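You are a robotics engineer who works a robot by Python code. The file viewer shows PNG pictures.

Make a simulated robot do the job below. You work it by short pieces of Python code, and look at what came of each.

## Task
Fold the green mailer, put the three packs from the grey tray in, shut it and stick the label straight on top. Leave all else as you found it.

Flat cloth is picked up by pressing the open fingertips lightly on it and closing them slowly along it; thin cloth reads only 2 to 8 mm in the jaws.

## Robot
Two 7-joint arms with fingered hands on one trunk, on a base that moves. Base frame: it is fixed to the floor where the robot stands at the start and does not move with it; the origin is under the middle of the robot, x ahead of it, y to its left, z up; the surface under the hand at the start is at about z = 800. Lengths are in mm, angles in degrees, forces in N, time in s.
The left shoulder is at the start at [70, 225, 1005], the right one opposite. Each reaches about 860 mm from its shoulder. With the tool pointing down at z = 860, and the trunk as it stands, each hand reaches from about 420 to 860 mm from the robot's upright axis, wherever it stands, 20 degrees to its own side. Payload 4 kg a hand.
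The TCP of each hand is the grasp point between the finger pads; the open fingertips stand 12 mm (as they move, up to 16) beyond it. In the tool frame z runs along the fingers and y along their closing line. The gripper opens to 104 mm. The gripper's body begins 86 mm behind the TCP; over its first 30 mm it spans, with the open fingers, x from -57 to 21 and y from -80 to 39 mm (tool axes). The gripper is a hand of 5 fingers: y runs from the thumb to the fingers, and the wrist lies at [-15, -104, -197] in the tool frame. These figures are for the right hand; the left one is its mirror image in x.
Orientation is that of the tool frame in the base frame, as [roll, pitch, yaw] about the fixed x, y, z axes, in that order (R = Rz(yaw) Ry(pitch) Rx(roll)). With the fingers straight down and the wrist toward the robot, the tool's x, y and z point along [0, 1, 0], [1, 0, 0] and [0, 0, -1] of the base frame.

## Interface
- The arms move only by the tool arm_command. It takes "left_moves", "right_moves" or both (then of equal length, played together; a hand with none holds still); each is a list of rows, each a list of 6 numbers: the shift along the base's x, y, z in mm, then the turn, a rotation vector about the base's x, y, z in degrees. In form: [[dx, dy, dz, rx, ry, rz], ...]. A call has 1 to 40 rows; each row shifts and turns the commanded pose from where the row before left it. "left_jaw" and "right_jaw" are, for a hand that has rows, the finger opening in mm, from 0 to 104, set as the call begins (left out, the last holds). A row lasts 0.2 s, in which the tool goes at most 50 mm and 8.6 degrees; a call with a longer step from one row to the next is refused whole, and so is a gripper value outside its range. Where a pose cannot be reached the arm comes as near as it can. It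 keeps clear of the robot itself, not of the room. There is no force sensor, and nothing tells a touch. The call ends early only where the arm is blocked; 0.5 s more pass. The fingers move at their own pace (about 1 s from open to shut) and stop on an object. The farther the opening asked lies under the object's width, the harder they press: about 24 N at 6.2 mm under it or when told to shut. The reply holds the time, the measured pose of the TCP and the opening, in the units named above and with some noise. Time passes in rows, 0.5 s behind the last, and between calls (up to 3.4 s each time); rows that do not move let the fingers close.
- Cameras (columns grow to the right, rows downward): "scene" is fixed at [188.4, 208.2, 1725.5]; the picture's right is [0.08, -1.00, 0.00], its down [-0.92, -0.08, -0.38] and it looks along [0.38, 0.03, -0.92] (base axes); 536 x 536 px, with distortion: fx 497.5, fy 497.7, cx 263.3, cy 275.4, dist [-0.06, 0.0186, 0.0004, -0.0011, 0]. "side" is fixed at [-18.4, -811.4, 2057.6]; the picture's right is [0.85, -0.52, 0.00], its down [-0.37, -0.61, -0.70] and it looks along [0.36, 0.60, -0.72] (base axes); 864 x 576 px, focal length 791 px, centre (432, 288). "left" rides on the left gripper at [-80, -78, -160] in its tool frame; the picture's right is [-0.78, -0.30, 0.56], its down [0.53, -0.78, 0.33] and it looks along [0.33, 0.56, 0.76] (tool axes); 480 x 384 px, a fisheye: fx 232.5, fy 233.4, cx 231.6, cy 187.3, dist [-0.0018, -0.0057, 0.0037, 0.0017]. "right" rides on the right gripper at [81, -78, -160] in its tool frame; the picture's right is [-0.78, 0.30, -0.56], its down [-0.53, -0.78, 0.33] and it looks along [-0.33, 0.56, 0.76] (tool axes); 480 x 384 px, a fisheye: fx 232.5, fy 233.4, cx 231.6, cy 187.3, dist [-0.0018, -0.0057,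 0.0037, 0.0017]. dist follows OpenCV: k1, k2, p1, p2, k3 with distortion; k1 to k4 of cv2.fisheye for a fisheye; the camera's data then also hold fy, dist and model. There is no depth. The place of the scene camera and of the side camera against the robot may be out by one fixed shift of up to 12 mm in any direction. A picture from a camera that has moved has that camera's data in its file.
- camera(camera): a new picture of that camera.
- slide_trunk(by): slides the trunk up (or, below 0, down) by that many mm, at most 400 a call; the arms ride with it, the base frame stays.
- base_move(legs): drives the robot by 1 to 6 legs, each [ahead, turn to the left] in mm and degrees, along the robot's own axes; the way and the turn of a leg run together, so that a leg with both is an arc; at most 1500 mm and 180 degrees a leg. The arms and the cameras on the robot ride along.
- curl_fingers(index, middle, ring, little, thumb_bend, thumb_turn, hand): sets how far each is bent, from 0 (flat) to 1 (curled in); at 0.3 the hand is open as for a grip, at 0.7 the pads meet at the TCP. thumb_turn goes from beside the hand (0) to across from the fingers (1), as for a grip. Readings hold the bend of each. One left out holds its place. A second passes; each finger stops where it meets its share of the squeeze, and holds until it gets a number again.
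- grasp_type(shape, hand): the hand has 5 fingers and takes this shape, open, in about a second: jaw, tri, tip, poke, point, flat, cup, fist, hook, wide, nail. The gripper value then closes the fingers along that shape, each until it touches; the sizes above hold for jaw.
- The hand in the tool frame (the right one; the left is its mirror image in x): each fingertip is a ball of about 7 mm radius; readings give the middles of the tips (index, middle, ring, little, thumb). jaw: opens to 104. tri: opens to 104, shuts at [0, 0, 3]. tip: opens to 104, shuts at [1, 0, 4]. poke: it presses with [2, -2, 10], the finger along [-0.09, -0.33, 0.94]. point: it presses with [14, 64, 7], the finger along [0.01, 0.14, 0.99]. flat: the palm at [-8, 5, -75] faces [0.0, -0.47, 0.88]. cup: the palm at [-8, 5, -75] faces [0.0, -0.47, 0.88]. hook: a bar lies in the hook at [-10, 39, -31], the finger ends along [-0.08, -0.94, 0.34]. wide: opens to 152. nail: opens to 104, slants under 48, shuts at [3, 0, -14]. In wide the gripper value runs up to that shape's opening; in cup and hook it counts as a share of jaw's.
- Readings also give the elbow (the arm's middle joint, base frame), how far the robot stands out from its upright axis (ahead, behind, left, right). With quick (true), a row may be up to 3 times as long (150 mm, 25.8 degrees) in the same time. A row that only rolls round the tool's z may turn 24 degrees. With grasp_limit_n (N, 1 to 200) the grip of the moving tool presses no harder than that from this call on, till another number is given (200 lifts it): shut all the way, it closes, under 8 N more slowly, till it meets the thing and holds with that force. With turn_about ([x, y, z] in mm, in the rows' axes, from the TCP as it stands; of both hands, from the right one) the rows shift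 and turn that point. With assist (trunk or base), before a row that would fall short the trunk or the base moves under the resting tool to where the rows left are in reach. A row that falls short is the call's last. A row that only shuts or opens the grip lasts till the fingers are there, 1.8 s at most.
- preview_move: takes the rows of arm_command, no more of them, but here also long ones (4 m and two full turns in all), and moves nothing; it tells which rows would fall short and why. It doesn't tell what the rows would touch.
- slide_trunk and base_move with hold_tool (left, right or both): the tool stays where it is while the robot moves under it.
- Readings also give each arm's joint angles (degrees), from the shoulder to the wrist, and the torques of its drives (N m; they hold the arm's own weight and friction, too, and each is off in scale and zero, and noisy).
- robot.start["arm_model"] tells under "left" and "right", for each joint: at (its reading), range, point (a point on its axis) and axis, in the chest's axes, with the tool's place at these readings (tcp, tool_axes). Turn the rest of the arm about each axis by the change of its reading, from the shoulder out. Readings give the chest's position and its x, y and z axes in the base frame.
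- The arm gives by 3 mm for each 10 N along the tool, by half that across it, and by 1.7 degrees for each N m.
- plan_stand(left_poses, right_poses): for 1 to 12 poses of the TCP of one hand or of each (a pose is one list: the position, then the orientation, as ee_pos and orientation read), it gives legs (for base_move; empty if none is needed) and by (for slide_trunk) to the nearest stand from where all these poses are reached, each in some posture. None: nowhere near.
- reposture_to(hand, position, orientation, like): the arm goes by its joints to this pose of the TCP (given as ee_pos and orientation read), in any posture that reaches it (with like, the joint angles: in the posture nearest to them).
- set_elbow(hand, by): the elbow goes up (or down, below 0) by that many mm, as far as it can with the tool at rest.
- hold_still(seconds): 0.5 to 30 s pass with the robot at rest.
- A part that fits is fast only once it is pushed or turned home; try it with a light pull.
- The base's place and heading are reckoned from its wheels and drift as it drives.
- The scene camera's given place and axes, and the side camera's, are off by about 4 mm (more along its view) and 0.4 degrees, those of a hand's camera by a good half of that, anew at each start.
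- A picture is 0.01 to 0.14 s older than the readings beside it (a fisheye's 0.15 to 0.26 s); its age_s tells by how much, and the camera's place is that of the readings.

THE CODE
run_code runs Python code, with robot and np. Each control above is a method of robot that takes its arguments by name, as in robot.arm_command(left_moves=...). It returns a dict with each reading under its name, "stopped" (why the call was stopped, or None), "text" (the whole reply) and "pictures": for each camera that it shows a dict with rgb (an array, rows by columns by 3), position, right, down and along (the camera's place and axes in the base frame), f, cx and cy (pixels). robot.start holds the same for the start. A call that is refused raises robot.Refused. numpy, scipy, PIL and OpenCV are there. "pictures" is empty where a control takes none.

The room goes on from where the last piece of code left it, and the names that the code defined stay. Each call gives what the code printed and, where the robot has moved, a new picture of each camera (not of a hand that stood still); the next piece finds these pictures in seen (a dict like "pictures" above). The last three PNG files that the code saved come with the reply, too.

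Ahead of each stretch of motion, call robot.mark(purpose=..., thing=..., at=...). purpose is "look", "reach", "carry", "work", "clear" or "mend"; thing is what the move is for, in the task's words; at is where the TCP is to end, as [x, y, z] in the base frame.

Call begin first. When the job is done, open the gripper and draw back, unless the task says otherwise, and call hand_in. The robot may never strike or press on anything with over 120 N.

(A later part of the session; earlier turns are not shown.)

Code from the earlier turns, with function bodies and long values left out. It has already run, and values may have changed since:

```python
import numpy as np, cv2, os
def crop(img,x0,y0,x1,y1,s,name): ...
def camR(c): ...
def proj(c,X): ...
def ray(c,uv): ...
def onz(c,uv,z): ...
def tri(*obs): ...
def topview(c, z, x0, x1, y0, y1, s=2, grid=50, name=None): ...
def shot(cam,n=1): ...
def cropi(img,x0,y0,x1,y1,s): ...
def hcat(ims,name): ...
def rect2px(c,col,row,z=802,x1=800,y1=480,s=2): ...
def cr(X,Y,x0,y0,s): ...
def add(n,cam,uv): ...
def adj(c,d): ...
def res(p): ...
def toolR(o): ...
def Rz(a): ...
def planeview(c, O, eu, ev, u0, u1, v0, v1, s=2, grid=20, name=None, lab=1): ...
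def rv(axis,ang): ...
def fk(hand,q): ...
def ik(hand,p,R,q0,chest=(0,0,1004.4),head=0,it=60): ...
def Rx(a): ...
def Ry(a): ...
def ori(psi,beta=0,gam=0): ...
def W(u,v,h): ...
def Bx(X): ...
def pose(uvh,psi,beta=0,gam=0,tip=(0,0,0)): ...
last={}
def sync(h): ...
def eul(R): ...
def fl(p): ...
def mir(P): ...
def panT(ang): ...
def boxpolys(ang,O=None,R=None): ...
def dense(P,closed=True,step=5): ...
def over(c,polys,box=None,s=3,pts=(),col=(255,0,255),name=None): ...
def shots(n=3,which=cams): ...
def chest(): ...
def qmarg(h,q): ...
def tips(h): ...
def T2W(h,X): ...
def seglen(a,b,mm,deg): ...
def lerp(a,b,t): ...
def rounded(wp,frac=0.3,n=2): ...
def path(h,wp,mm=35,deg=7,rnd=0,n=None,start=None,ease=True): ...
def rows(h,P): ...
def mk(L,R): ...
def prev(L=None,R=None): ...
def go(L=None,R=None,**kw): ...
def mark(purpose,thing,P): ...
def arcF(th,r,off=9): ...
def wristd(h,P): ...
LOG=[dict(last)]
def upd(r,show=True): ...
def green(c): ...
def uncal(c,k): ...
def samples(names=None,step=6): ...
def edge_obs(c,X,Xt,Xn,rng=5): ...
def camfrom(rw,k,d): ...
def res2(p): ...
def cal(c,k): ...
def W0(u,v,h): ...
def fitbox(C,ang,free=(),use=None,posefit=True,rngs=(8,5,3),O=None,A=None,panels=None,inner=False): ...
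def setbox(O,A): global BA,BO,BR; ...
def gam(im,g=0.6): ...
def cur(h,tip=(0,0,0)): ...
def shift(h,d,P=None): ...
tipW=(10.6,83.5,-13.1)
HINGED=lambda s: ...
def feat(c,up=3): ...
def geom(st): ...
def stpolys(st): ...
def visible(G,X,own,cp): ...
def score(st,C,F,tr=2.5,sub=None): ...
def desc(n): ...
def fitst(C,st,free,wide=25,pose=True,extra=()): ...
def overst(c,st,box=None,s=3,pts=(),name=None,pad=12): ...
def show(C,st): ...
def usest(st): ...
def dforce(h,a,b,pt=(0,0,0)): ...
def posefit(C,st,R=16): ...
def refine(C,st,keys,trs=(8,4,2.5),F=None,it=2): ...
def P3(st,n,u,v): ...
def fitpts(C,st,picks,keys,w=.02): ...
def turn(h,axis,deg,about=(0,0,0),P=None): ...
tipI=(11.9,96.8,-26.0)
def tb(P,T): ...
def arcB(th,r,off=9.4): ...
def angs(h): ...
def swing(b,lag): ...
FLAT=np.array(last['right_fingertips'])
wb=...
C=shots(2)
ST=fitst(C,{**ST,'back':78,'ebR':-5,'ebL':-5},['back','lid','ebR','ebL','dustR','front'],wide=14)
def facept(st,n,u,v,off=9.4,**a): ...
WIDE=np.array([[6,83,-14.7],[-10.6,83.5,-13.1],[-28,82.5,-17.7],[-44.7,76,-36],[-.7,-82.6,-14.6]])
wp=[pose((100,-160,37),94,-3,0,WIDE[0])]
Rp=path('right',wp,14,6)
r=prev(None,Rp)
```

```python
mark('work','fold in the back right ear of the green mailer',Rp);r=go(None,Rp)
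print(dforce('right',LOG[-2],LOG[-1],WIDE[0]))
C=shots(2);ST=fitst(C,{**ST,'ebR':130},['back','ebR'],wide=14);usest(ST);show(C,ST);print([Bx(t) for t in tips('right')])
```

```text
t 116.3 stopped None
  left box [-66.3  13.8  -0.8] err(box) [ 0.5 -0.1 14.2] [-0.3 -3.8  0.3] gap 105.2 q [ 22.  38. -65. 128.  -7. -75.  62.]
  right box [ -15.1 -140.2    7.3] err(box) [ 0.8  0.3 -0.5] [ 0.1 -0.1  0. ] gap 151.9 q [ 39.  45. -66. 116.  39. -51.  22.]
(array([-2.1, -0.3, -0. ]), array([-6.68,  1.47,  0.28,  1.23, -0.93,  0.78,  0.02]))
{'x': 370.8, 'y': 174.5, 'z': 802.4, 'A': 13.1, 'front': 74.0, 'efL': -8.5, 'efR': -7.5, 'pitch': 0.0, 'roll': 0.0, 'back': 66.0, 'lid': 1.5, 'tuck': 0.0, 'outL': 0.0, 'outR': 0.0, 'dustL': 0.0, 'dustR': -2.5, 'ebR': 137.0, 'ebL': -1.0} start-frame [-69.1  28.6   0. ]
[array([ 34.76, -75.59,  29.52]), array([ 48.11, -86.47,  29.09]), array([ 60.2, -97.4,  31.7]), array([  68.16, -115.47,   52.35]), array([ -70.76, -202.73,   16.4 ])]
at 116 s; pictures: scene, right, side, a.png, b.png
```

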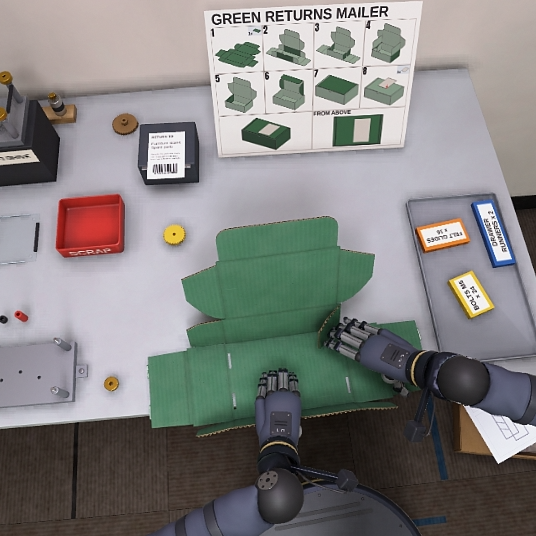

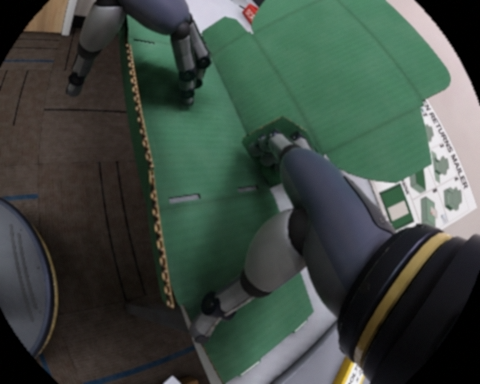

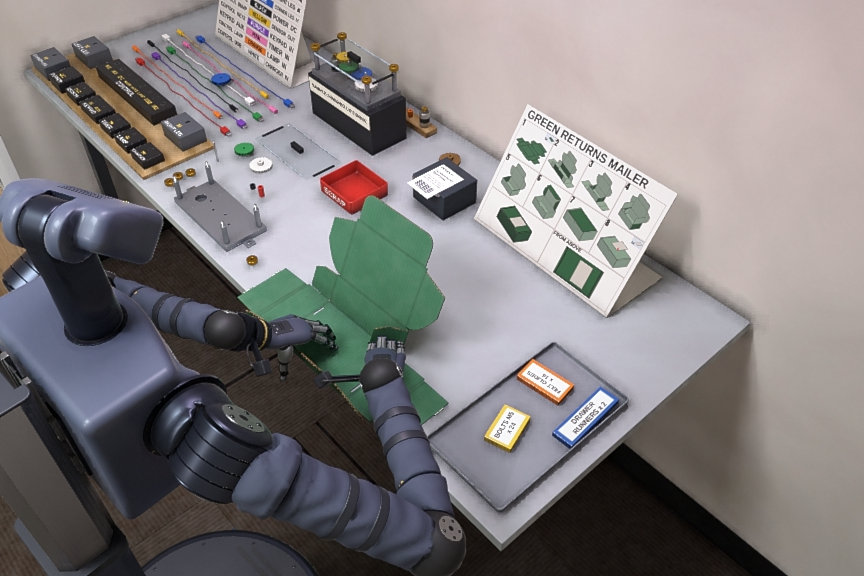

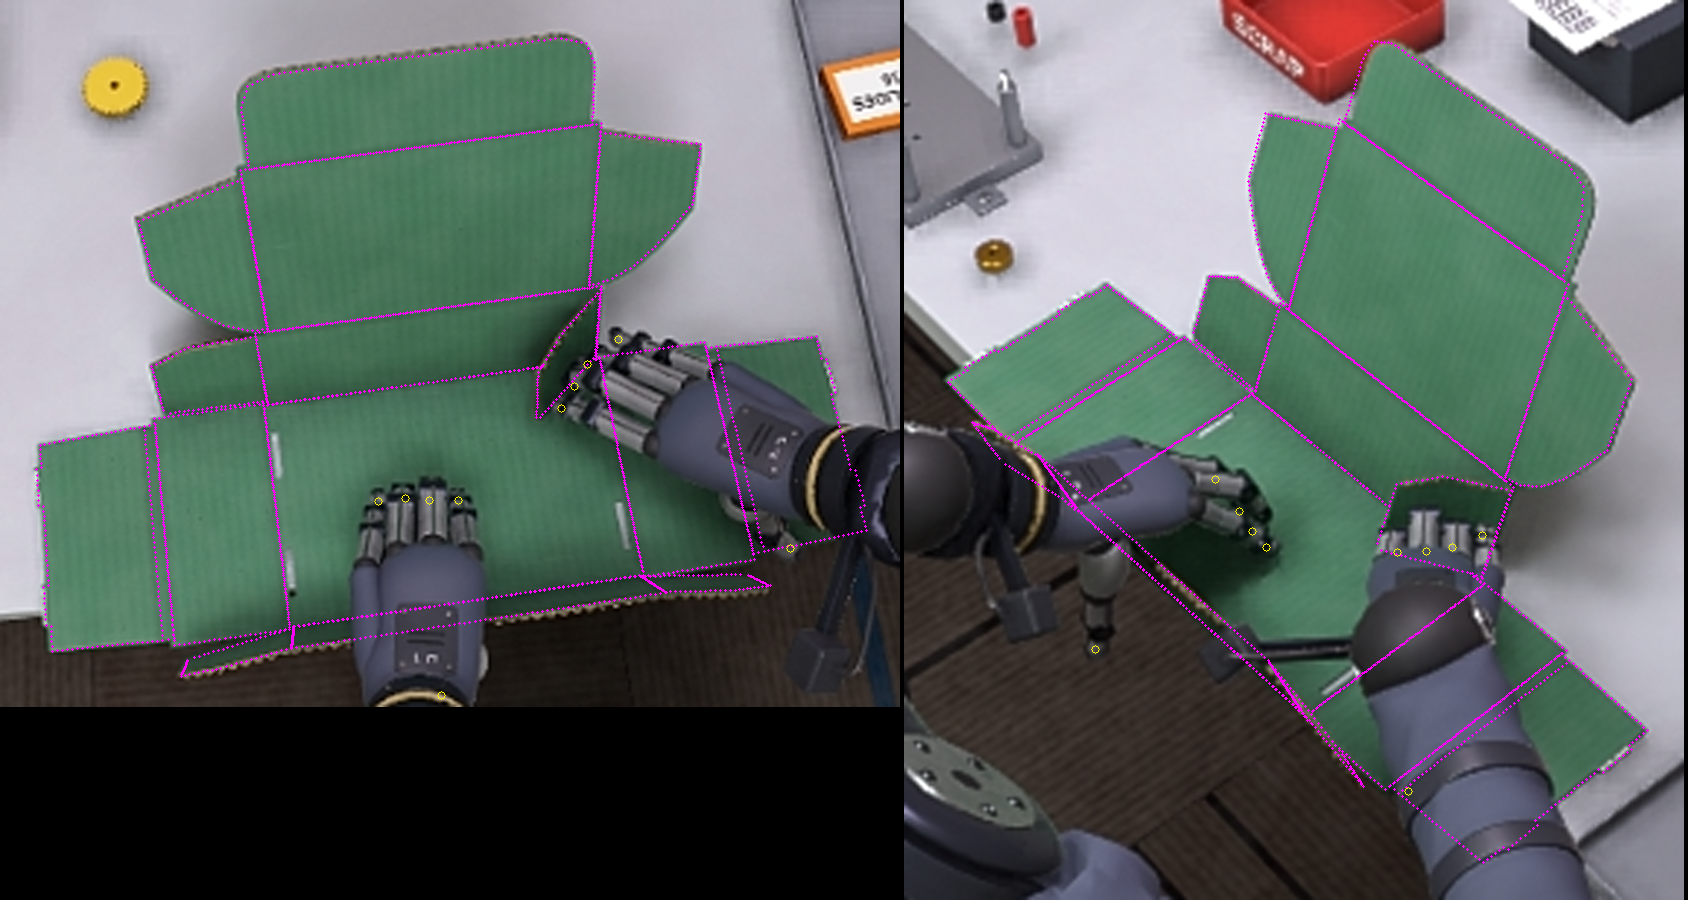

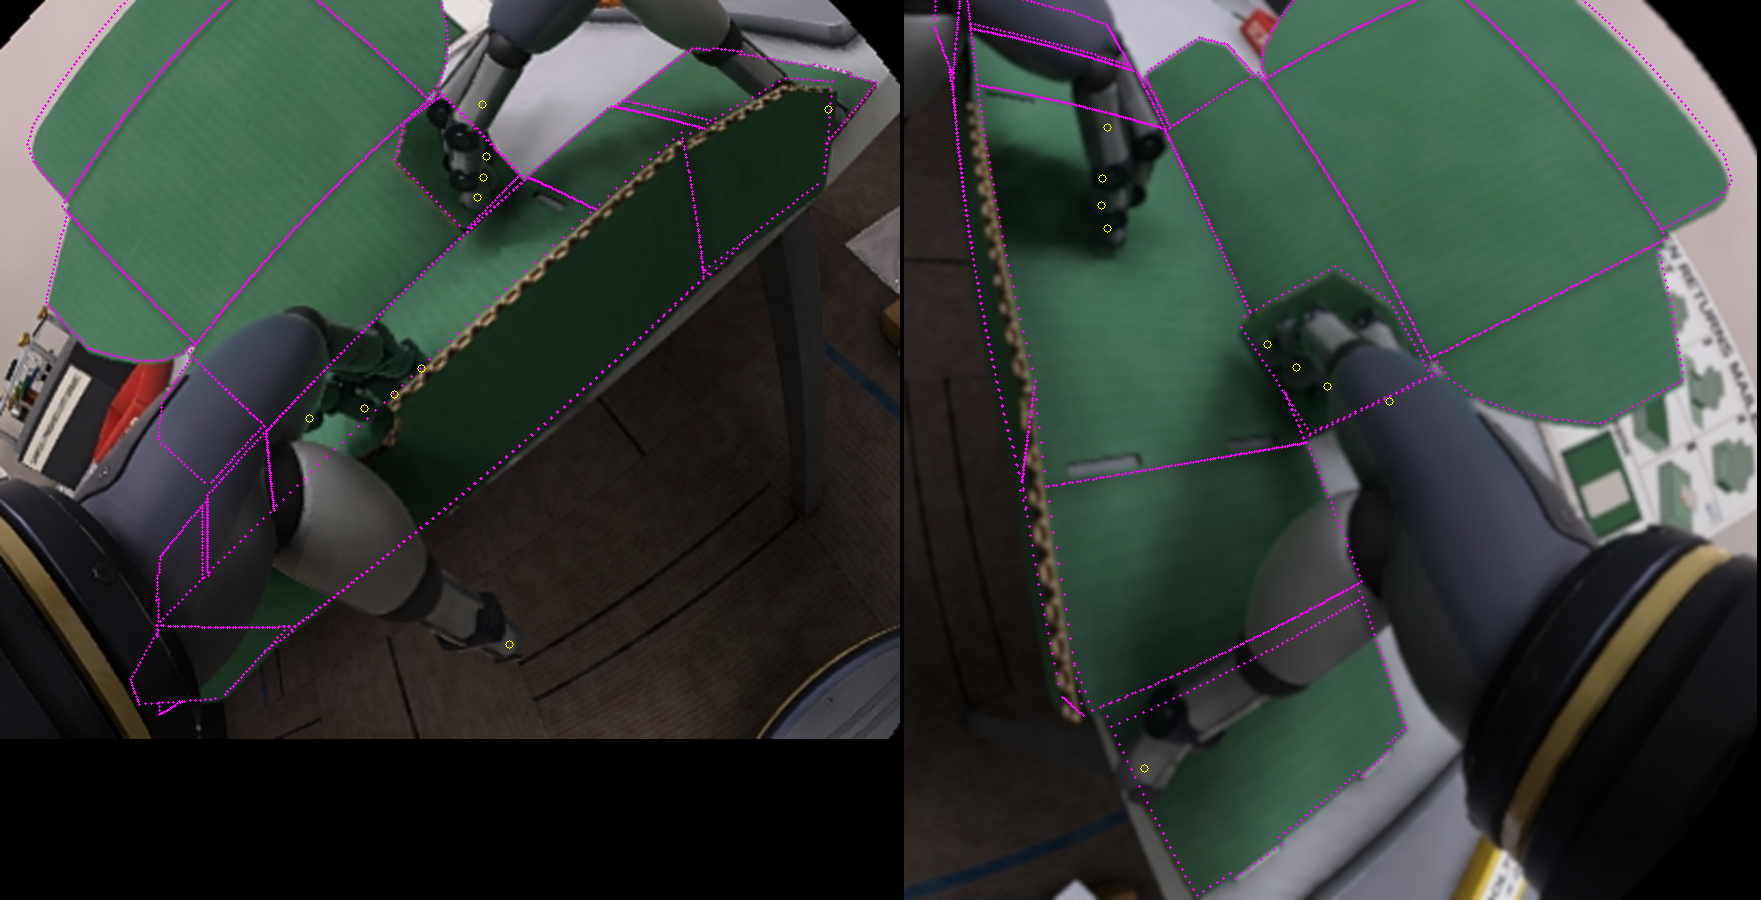

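```python
import inspect
C=shots(3)
from PIL import Image
hcat([C['scene']['rgb'],C['side']['rgb']],'c.png') if False else None
show(C,ST)
print(WIDE, tipW)
print(cur('left'),angs('left'),cur('right'),angs('right'))
print([Bx(t).round(0) for t in tips('left')],[Bx(t).round(0) for t in tips('right')])
print(last['left_joint angles'],last['right_joint angles'])
```

```text
[[  6.   83.  -14.7]
 [-10.6  83.5 -13.1]
 [-28.   82.5 -17.7]
 [-44.7  76.  -36. ]
 [ -0.7 -82.6 -14.6]] (10.6, 83.5, -13.1)
[-66.7   14.21 -15.  ] [-10.7   8.    0. ] [ -15.74 -140.08    7.81] [48.  5.  0.]
[array([-10.,  -3.,  10.]), array([-7., 15.,  7.]), array([-4., 30., 11.]), array([-7., 47., 30.]), array([-124.,   24.,  -16.])] [array([ 35., -76.,  30.]), array([ 48., -86.,  29.]), array([ 60., -97.,  32.]), array([  68., -115.,   52.]), array([ -71., -203.,   16.])]
[21.9, 38.1, -65.3, 128.2, -6.8, -75.4, 62.5] [39.2, 45.1, -65.8, 116.1, 38.8, -51.3, 22.0]
at 116 s; pictures: a.png, b.png
```

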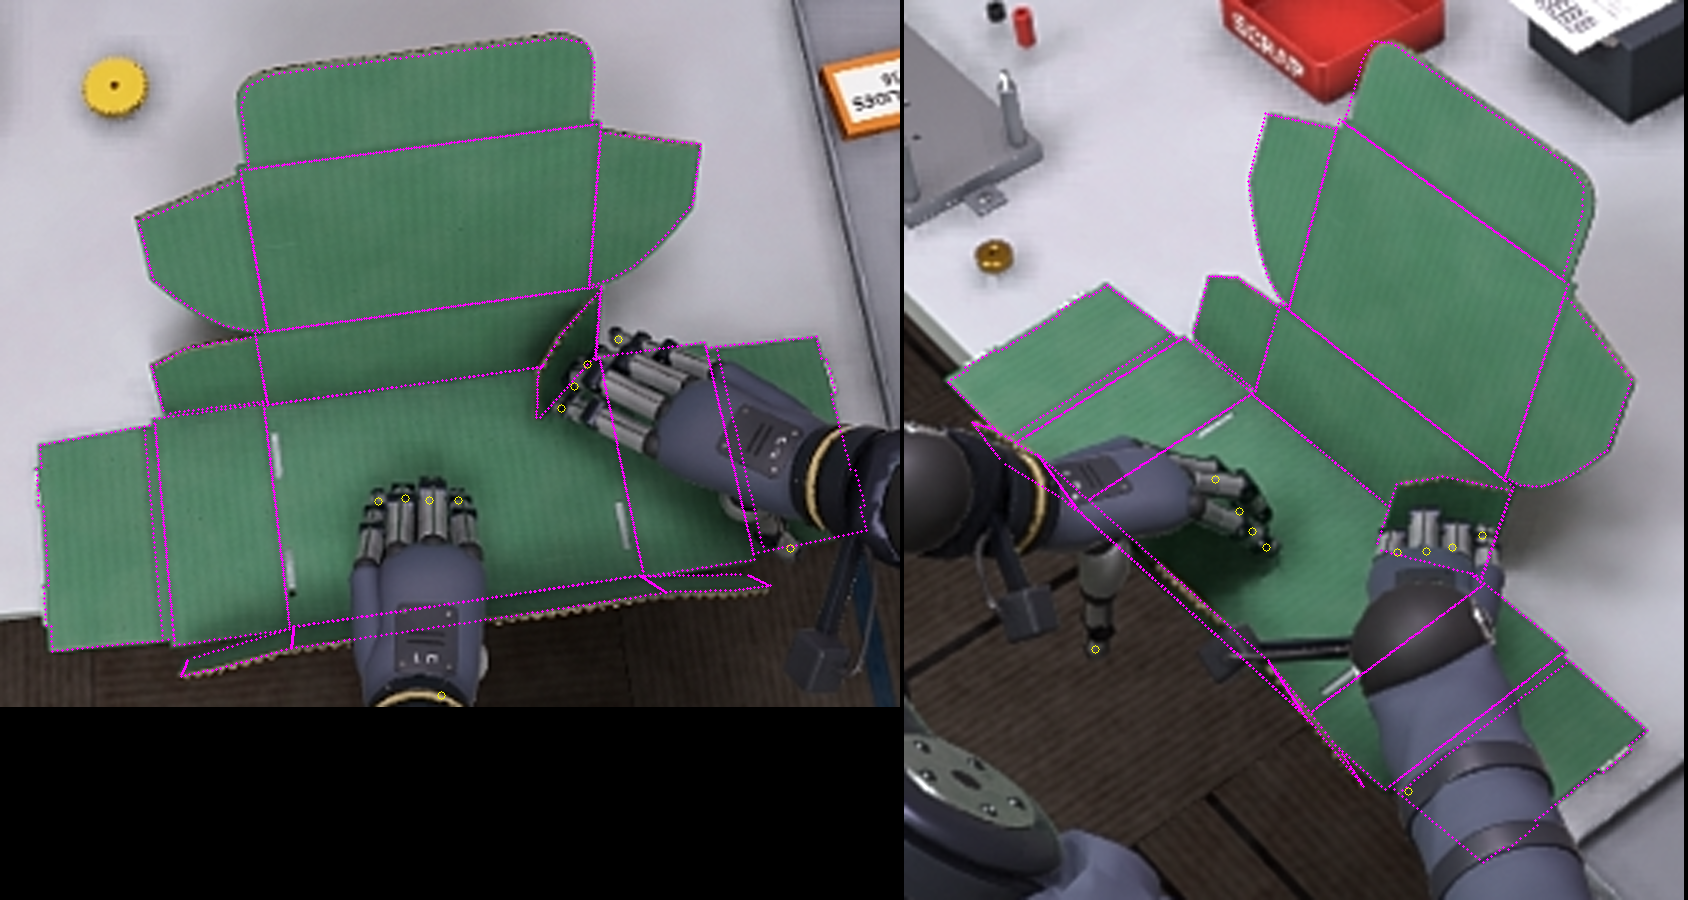

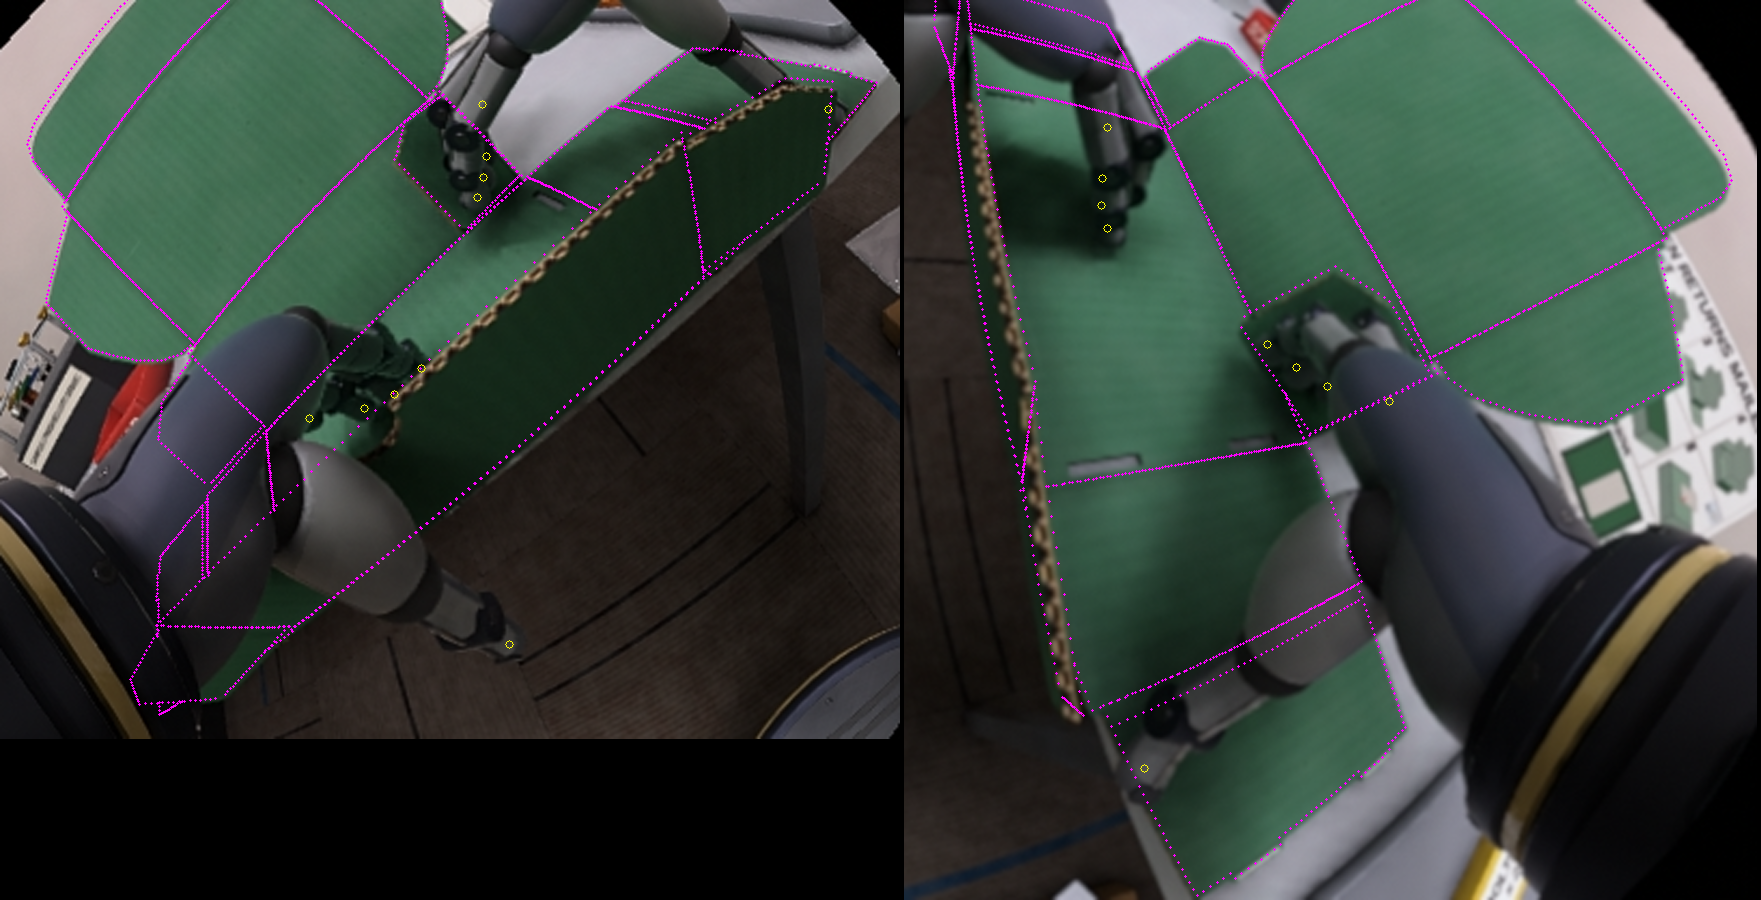

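```python
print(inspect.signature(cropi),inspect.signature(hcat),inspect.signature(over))
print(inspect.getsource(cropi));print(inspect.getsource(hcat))
def zoom(c,X,r,s):
    x,y=proj(c,np.array(X))[:2] if np.ndim(proj(c,np.array(X)))==1 else proj(c,np.array(X))[0]
    im=Image.fromarray(np.clip(c['rgb'],0,255).astype('uint8')).crop((int(x-r),int(y-r),int(x+r),int(y+r))).resize((2*r*s,2*r*s),Image.BICUBIC)
    a=np.array(im).astype(float)/255
    return Image.fromarray((a**0.6*255).astype('uint8'))
X=W(-85,15,65)
ims=[zoom(C['right'],X,60,5),zoom(C['side'],X,50,6),zoom(C['left'],X,100,3)]
o=Image.new('RGB',(1800,600))
for i,m in enumerate(ims): o.paste(m,(600*i,0))
o.save('a.png')
```

```text
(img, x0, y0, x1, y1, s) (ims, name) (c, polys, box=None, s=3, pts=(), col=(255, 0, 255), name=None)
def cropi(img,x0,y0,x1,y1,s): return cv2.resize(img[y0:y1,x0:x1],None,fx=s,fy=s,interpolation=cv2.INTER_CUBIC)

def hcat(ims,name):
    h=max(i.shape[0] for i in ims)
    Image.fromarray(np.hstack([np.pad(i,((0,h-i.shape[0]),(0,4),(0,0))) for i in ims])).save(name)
at 116 s; pictures: a.png
```

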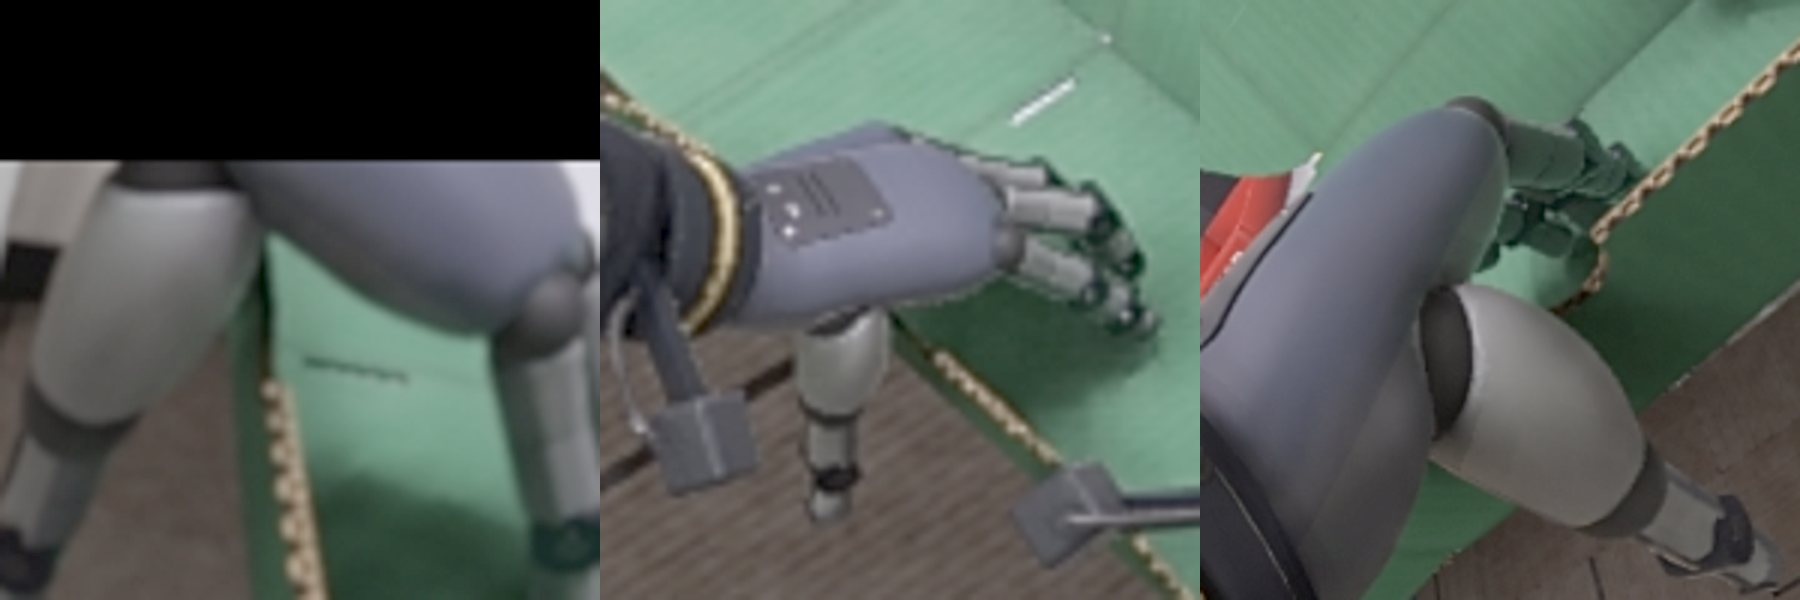

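```python
usest(ST)
def earpose(st,name,phi,psi,sm,t,beta=0,TT=None,off=9.4):
    side=1 if name[-1]=='L' else -1; fb=-1 if name[1]=='f' else 1
    TT=WIDE*np.array([-side,1,1]) if TT is None else TT
    a={name:phi}
    p=facept(st,name,fb*(71+t),side*(109+sm),off,**a); p0=facept(st,name,fb*(71+t),side*(109+sm),0,**a)
    n=(p0-p)/np.linalg.norm(p0-p); e=facept(st,name,fb*(71+t),side*(110+sm),0,**a)-p0
    P=pose(p,psi,beta,0,TT[1]); T=np.array([Bx(P[0]+P[1]@x) for x in TT[:3]])
    lead=max([(x-p)@n for x in T if 10<sm+(x-p)@e<68])
    nh=np.array([n[0],n[1],0]);nh/=nh@n
    return pose(p-lead*nh,psi,beta,0,TT[1])
st={**ST,'back':77.,'ebR':70.}
M=WIDE[1]
wp=[pose((28,-155,29),55,2,0,M),pose((-50,-200,26),64,0,0,M),pose((-130,-198,21),68,-2,0,M),pose((-135,-152,20),68,-2,0,M)]
A1=path('right',wp,mm=40,deg=7,rnd=18)
arc=[earpose(st,'efR',f,ps,sm,20,-2) for f,ps,sm in [(-5,68,36),(15,68,36),(35,70,37),(55,75,39),(75,83,42),(95,95,46),(115,106,50),(128,112,53),(140,116,55)]]
A2=path('right',arc,mm=18,deg=6,start=A1[-1])
for P in A1+A2: print(tb(P,WIDE).astype(int).tolist())
print(wristd('right',A1+A2),len(A1),len(A2))
r=prev(R=A1+A2)
```

```text
, 52], [387, -232, 55], [392, -251, 71], [248, -320, 23]]
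[[406, -208, 56], [418, -220, 54], [428, -234, 58], [432, -254, 73], [286, -317, 23]]
[[448, -210, 59], [459, -222, 56], [468, -237, 60], [471, -257, 75], [324, -314, 23]]
[[490, -212, 61], [500, -224, 59], [509, -240, 62], [511, -260, 77], [362, -310, 23]]
[[531, -214, 64], [541, -227, 61], [549, -243, 64], [550, -263, 79], [400, -307, 22]]
[[572, -216, 66], [582, -229, 63], [589, -245, 66], [590, -266, 80], [439, -304, 22]]
[[609, -203, 68], [618, -217, 65], [625, -234, 67], [624, -255, 81], [472, -286, 22]]
[[642, -183, 69], [651, -197, 66], [657, -213, 68], [656, -235, 82], [503, -260, 21]]
[[675, -162, 71], [684, -176, 67], [689, -193, 69], [687, -215, 83], [535, -234, 20]]
[[709, -142, 72], [716, -156, 69], [722, -173, 70], [719, -195, 84], [566, -208, 20]]
[[742, -121, 73], [749, -136, 70], [754, -153, 71], [750, -175, 84], [597, -182, 19]]
[[775, -101, 75], [782, -116, 71], [786, -133, 72], [781, -155, 85], [629, -157, 19]]
[[808, -80, 76], [814, -95, 72], [818, -113, 73], [812, -135, 85], [661, -130, 18]]
[[841, -60, 77], [847, -75, 73], [850, -93, 74], [843, -115, 86], [692, -104, 18]]
[[873, -40, 79], [879, -55, 74], [881, -73, 75], [874, -94, 86], [724, -78, 18]]
[[873, -18, 78], [879, -34, 74], [881, -51, 75], [874, -73, 86], [724, -57, 17]]
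[[838, 4, 76], [844, -11, 72], [847, -29, 73], [841, -51, 85], [690, -40, 17]]
[[803, 26, 74], [809, 11, 70], [813, -7, 71], [807, -29, 83], [656, -23, 16]]
[[768, 48, 72], [774, 33, 68], [778, 16, 69], [774, -6, 82], [621, -6, 16]]
[[732, 70, 70], [739, 55, 66], [744, 38, 68], [740, 16, 80], [587, 10, 15]]
[[697, 92, 68], [704, 77, 64], [709, 60, 66], [706, 38, 79], [553, 27, 15]]
[[661, 114, 65], [669, 100, 62], [675, 83, 64], [672, 61, 77], [520, 44, 14]]
[[625, 136, 63], [634, 122, 60], [640, 105, 62], [638, 83, 76], [486, 61, 14]]
[[590, 158, 61], [598, 144, 58], [605, 127, 60], [604, 106, 74], [452, 78, 14]]
[[554, 180, 59], [563, 166, 56], [570, 150, 58], [570, 128, 73], [418, 95, 13]]
[[518, 201, 56], [527, 188, 54], [535, 172, 56], [536, 151, 71], [385, 112, 13]]
[[482, 223, 54], [492, 210, 51], [500, 194, 54], [501, 174, 69], [351, 130, 13]]
[[446, 245, 52], [456, 232, 49], [465, 217, 52], [467, 196, 67], [318, 147, 13]]
[[410, 267, 49], [420, 254, 47], [430, 239, 50], [432, 219, 65], [285, 164, 12]]
[[373, 288, 47], [384, 276, 44], [394, 261, 48], [397, 241, 63], [251, 182, 12]]
[[337, 310, 44], [348, 298, 42], [359, 283, 46], [363, 264, 62], [218, 199, 12]]
[[301, 331, 42], [312, 320, 40], [323, 306, 43], [328, 286, 60], [185, 216, 12]]
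[[264, 353, 39], [276, 341, 37], [287, 328, 41], [293, 309, 57], [152, 234, 12]]
[[228, 374, 37], [240, 363, 35], [252, 350, 39], [258, 331, 55], [119, 252, 12]]
[[191, 395, 34], [204, 385, 32], [216, 372, 36], [223, 354, 53], [86, 269, 11]]
[[154, 417, 32], [168, 406, 30], [180, 394, 34], [187, 376, 51], [53, 287, 11]]
[[113, 423, 29], [127, 413, 27], [140, 401, 32], [148, 384, 49], [16, 290, 12]]
[[71, 426, 27], [85, 416, 25], [98, 405, 29], [107, 389, 47], [-21, 289, 12]]
[[29, 428, 24], [43, 419, 22], [57, 409, 27], [66, 393, 44], [-58, 288, 12]]
[[-14, 431, 21], [1, 422, 20], [15, 412, 24], [25, 397, 42], [-95, 287, 13]]
[[-56, 433, 19], [-41, 425, 17], [-27, 415, 22], [-16, 401, 40], [-133, 286, 13]]
[[-99, 435, 16], [-84, 428, 14], [-69, 419, 19], [-57, 405, 37], [-170, 285, 13]]
[[-141, 437, 13], [-126, 430, 12], [-111, 422, 16], [-98, 409, 35], [-207, 285, 14]]
[[-184, 439, 11], [-168, 433, 9], [-153, 425, 14], [-140, 413, 32], [-244, 285, 14]]
[[-213, 429, 9], [-198, 423, 7], [-182, 416, 12], [-168, 404, 31], [-269, 273, 15]]
[[-209, 389, 10], [-193, 383, 8], [-177, 376, 13], [-164, 365, 32], [-265, 233, 16]]
[[-204, 350, 11], [-189, 344, 9], [-173, 337, 14], [-160, 325, 32], [-260, 194, 17]]
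[[-200, 310, 12], [-185, 304, 10], [-169, 297, 15], [-155, 285, 33], [-256, 154, 17]]
[[-196, 270, 13], [-180, 264, 11], [-164, 257, 16], [-151, 246, 34], [-252, 114, 18]]
[[-192, 231, 13], [-176, 225, 12], [-160, 218, 16], [-147, 206, 35], [-247, 75, 19]]
[[-187, 191, 14], [-172, 185, 13], [-156, 178, 17], [-143, 166, 36], [-243, 35, 20]]
[[-183, 151, 15], [-167, 145, 14], [-152, 138, 18], [-138, 127, 37], [-239, -5, 21]]
[[-179, 112, 16], [-163, 106, 14], [-147, 99, 19], [-134, 87, 38], [-234, -44, 22]]
[[-174, 72, 17], [-159, 66, 15], [-143, 59, 20], [-130, 47, 38], [-230, -84, 23]]
[[-170, 32, 18], [-154, 26, 16], [-139, 19, 21], [-125, 8, 39], [-226, -124, 23]]
[[-166, -7, 19], [-150, -13, 17], [-134, -20, 22], [-121, -32, 40], [-221, -163, 24]]
[[-161, -47, 19], [-146, -53, 18], [-130, -60, 22], [-117, -72, 41], [-217, -203, 25]]
[[-157, -87, 20], [-141, -93, 19], [-126, -100, 23], [-112, -111, 42], [-213, -243, 26]]
[[-153, -126, 21], [-137, -132, 20], [-121, -139, 24], [-108, -151, 43], [-208, -282, 27]]
[[-151, -146, 22], [-135, -152, 20], [-119, -159, 25], [-106, -171, 43], [-206, -302, 27]]
[[-143, -144, 20], [-127, -149, 19], [-111, -157, 23], [-98, -168, 42], [-198, -299, 26]]
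[[-127, -138, 18], [-111, -144, 16], [-95, -151, 21], [-82, -163, 40], [-182, -294, 24]]
[[-111, -142, 20], [-96, -148, 18], [-80, -155, 23], [-67, -166, 41], [-167, -298, 25]]
[[-97, -145, 23], [-81, -150, 21], [-65, -157, 26], [-51, -169, 44], [-150, -302, 28]]
[[-83, -144, 25], [-67, -149, 24], [-51, -155, 28], [-37, -166, 47], [-130, -303, 31]]
[[-71, -140, 28], [-55, -144, 26], [-39, -150, 31], [-24, -160, 49], [-109, -302, 34]]
[[-63, -133, 30], [-46, -136, 28], [-29, -140, 33], [-14, -149, 52], [-86, -297, 36]]
[[-55, -127, 32], [-39, -128, 30], [-22, -130, 35], [-6, -138, 53], [-64, -292, 37]]
[[-51, -121, 33], [-35, -120, 31], [-17, -121, 36], [-1, -126, 54], [-43, -286, 39]]
[[-48, -115, 34], [-31, -112, 32], [-14, -111, 37], [3, -115, 55], [-23, -278, 39]]
[[-46, -108, 34], [-30, -104, 33], [-12, -101, 37], [5, -103, 56], [-5, -268, 40]]
[[-44, -100, 34], [-29, -95, 33], [-12, -91, 37], [6, -91, 56], [12, -256, 40]]
[[-45, -91, 34], [-29, -84, 32], [-13, -78, 37], [5, -76, 55], [27, -240, 39]]
[[-46, -84, 33], [-31, -77, 31], [-15, -70, 36], [2, -68, 54], [33, -230, 38]]
[ 375.  387.  403.  422.  446.  472.  502.  534.  569.  605.  643.  683.  724.  767.  810.  855.  900.  946.  992. 1039. 1087. 1135. 1183. 1231. 1280. 1289.
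 1268. 1248. 1228. 1207. 1186. 1166. 1144. 1123. 1100. 1072. 1038. 1004.  970.  937.  904.  871.  839.  807.  776.  746.  716.  687.  660.  633.  607.  583.
  561.  540.  521.  505.  491.  480.  472.  467.  465.  466.  471.  479.  490.  504.  520.  539.  560.  582.  556.  527.  500.  476.  455.  437.  415.  381.
  348.  317.  288.  262.  239.  221.  208.  203.  205.  214.  230.  250.  275.  303.  333.  365.  399.  433.  468.  503.  539.  576.  612.  649.  687.  724.
  762.  799.  837.  875.  913.  951.  990. 1028. 1066. 1105. 1135. 1156. 1179. 1202. 1226. 1251. 1229. 1195. 1161. 1128. 1095. 1062. 1030.  997.  965.  934.
  902.  871.  841.  812.  782.  754.  727.  700.  675.  650.  628.  606.  587.  569.  553.  540.  529.  521.  515.  513.  513.  517.  523.  533.  533.  503.
  474.  448.  426.  408.  394.  386.  384.  387.  370.  338.  307.  278.  251.  226.  206.  190.  180.  177.  181.  192.  208.  229.  252.  278.  306.  335.
  365.  396.  427.  459.  491.  523.  555.  588.  621.  654.  687.  721.  754.  788.  822.  851.  877.  905.  933.  962.  992. 1022. 1053. 1085. 1088. 1061.
 1034. 1008.  982.  957.  933.  910.  888.  867.  847.  828.  810.  794.  779.  765.  754.  743.  735.  728.  724.  708.  689.  672.  657.  644.  632.  622.
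  615.  600.  565.  530.  495.  462.  430.  399.  370.  343.  319.  298.  282.  270.  264.  264.  266.  273.  286.  298.  311.  327.  345.  365.  385.  405.
  424.  442.  460.  477.  484.] 251 14
Traceback (most recent call last):
  File "code55", line 20, in <module>
    r=prev(R=A1+A2)
  File "code13", line 37, in prev
    r=robot.preview_move(**mk(L,R));print('PREVIEW:',r['text'][:700]);return r
Refused: the rows must be a list of 1 to 40 entries
at 116 s; pictures: none, as the robot has not moved
```

```python
A1=path('right',wp,mm=42,deg=7,rnd=0.3)
for P in A1: print(tb(P,WIDE).astype(int).tolist())
print(wristd('right',A1+A2),len(A1),len(A2))
r=prev(R=A1+A2)
```

```text
[[29, -93, 30], [42, -103, 28], [55, -115, 33], [63, -132, 51], [-72, -223, 17]]
[[17, -126, 30], [30, -136, 29], [43, -147, 33], [52, -163, 51], [-77, -263, 22]]
[[-8, -156, 30], [7, -164, 28], [21, -175, 33], [31, -190, 51], [-91, -299, 25]]
[[-41, -177, 28], [-27, -185, 27], [-12, -194, 31], [-1, -208, 50], [-115, -326, 27]]
[[-81, -190, 26], [-66, -197, 25], [-50, -205, 30], [-38, -218, 48], [-146, -342, 28]]
[[-122, -190, 24], [-106, -197, 22], [-91, -204, 27], [-78, -216, 46], [-181, -345, 28]]
[[-148, -165, 22], [-133, -171, 20], [-117, -178, 25], [-104, -190, 44], [-204, -321, 28]]
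[[-151, -146, 22], [-135, -152, 20], [-119, -159, 25], [-106, -171, 43], [-206, -302, 27]]
[369. 364. 354. 339. 318. 292. 270. 266. 273. 286. 298. 311. 327. 345. 365. 385. 405. 424. 442. 460. 477. 484.] 8 14
PREVIEW: every row is in reach
right fingertips at the last pose, as now bent (base frame): [[345.0, 82.0, 835.0], [358.0, 93.0, 834.0], [370.0, 104.0, 836.0], [388.0, 111.0, 858.0], [455.0, -44.0, 842.0]]
at 116 s; pictures: scene, side
```

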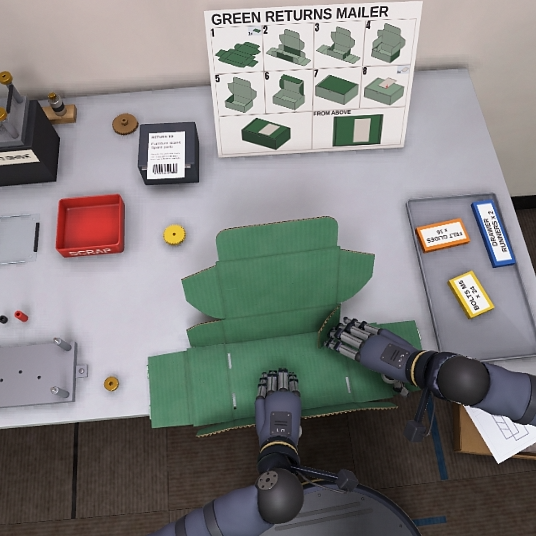

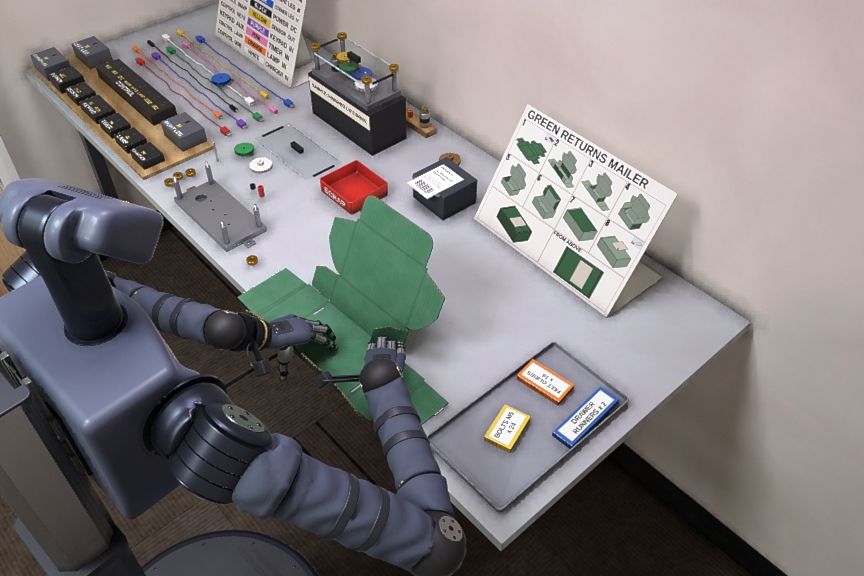

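```python
mark('reach','front right ear of the green mailer',A1); go(R=A1)
mark('work','front right ear of the green mailer',A2); go(R=A2)
C=shots(3)
ST=fitst(C,{**ST,'back':75,'ebR':70,'efR':130},['front','back','ebR','efR','efL'],wide=20)
show(C,ST)
```

```text
t 118.5 stopped None
  left box [-66.   14.2  -0.8] err(box) [ 0.7  0.  14.2] [-0.4 -3.8  0.2] gap 105.2 q [ 22.  38. -65. 129.  -6. -76.  62.]
  right box [-175.7 -225.7   10.6] err(box) [0.6 0.1 0.8] [ 0.  -0.2 -0.1] gap 151.9 q [ 34.  71. -73. 139.  48. -45.   4.]
t 121.7 stopped None
  left box [-65.7  14.   -0.8] err(box) [ 1.  -0.2 14.2] [-0.3 -3.8  0.3] gap 105.3 q [ 22.  38. -65. 128.  -6. -76.  62.]
  right box [  -2.5 -157.    20.3] err(box) [ 1.5 -0.3 -0.5] [ 0.  -0.1  0. ] gap 151.3 q [ 59.  36. -73.  89.  98. -74. -70.]
{'x': 370.0, 'y': 174.7, 'z': 802.4, 'A': 13.1, 'front': 82.5, 'efL': -10.0, 'efR': 141.0, 'pitch': 0.0, 'roll': 0.0, 'back': 65.0, 'lid': 1.5, 'tuck': 0.0, 'outL': 0.0, 'outR': 0.0, 'dustL': 0.0, 'dustR': -2.5, 'ebR': 76.5, 'ebL': -1.0} start-frame [-69.9  29.    0. ]
at 122 s; pictures: scene, right, side, a.png, b.png
```

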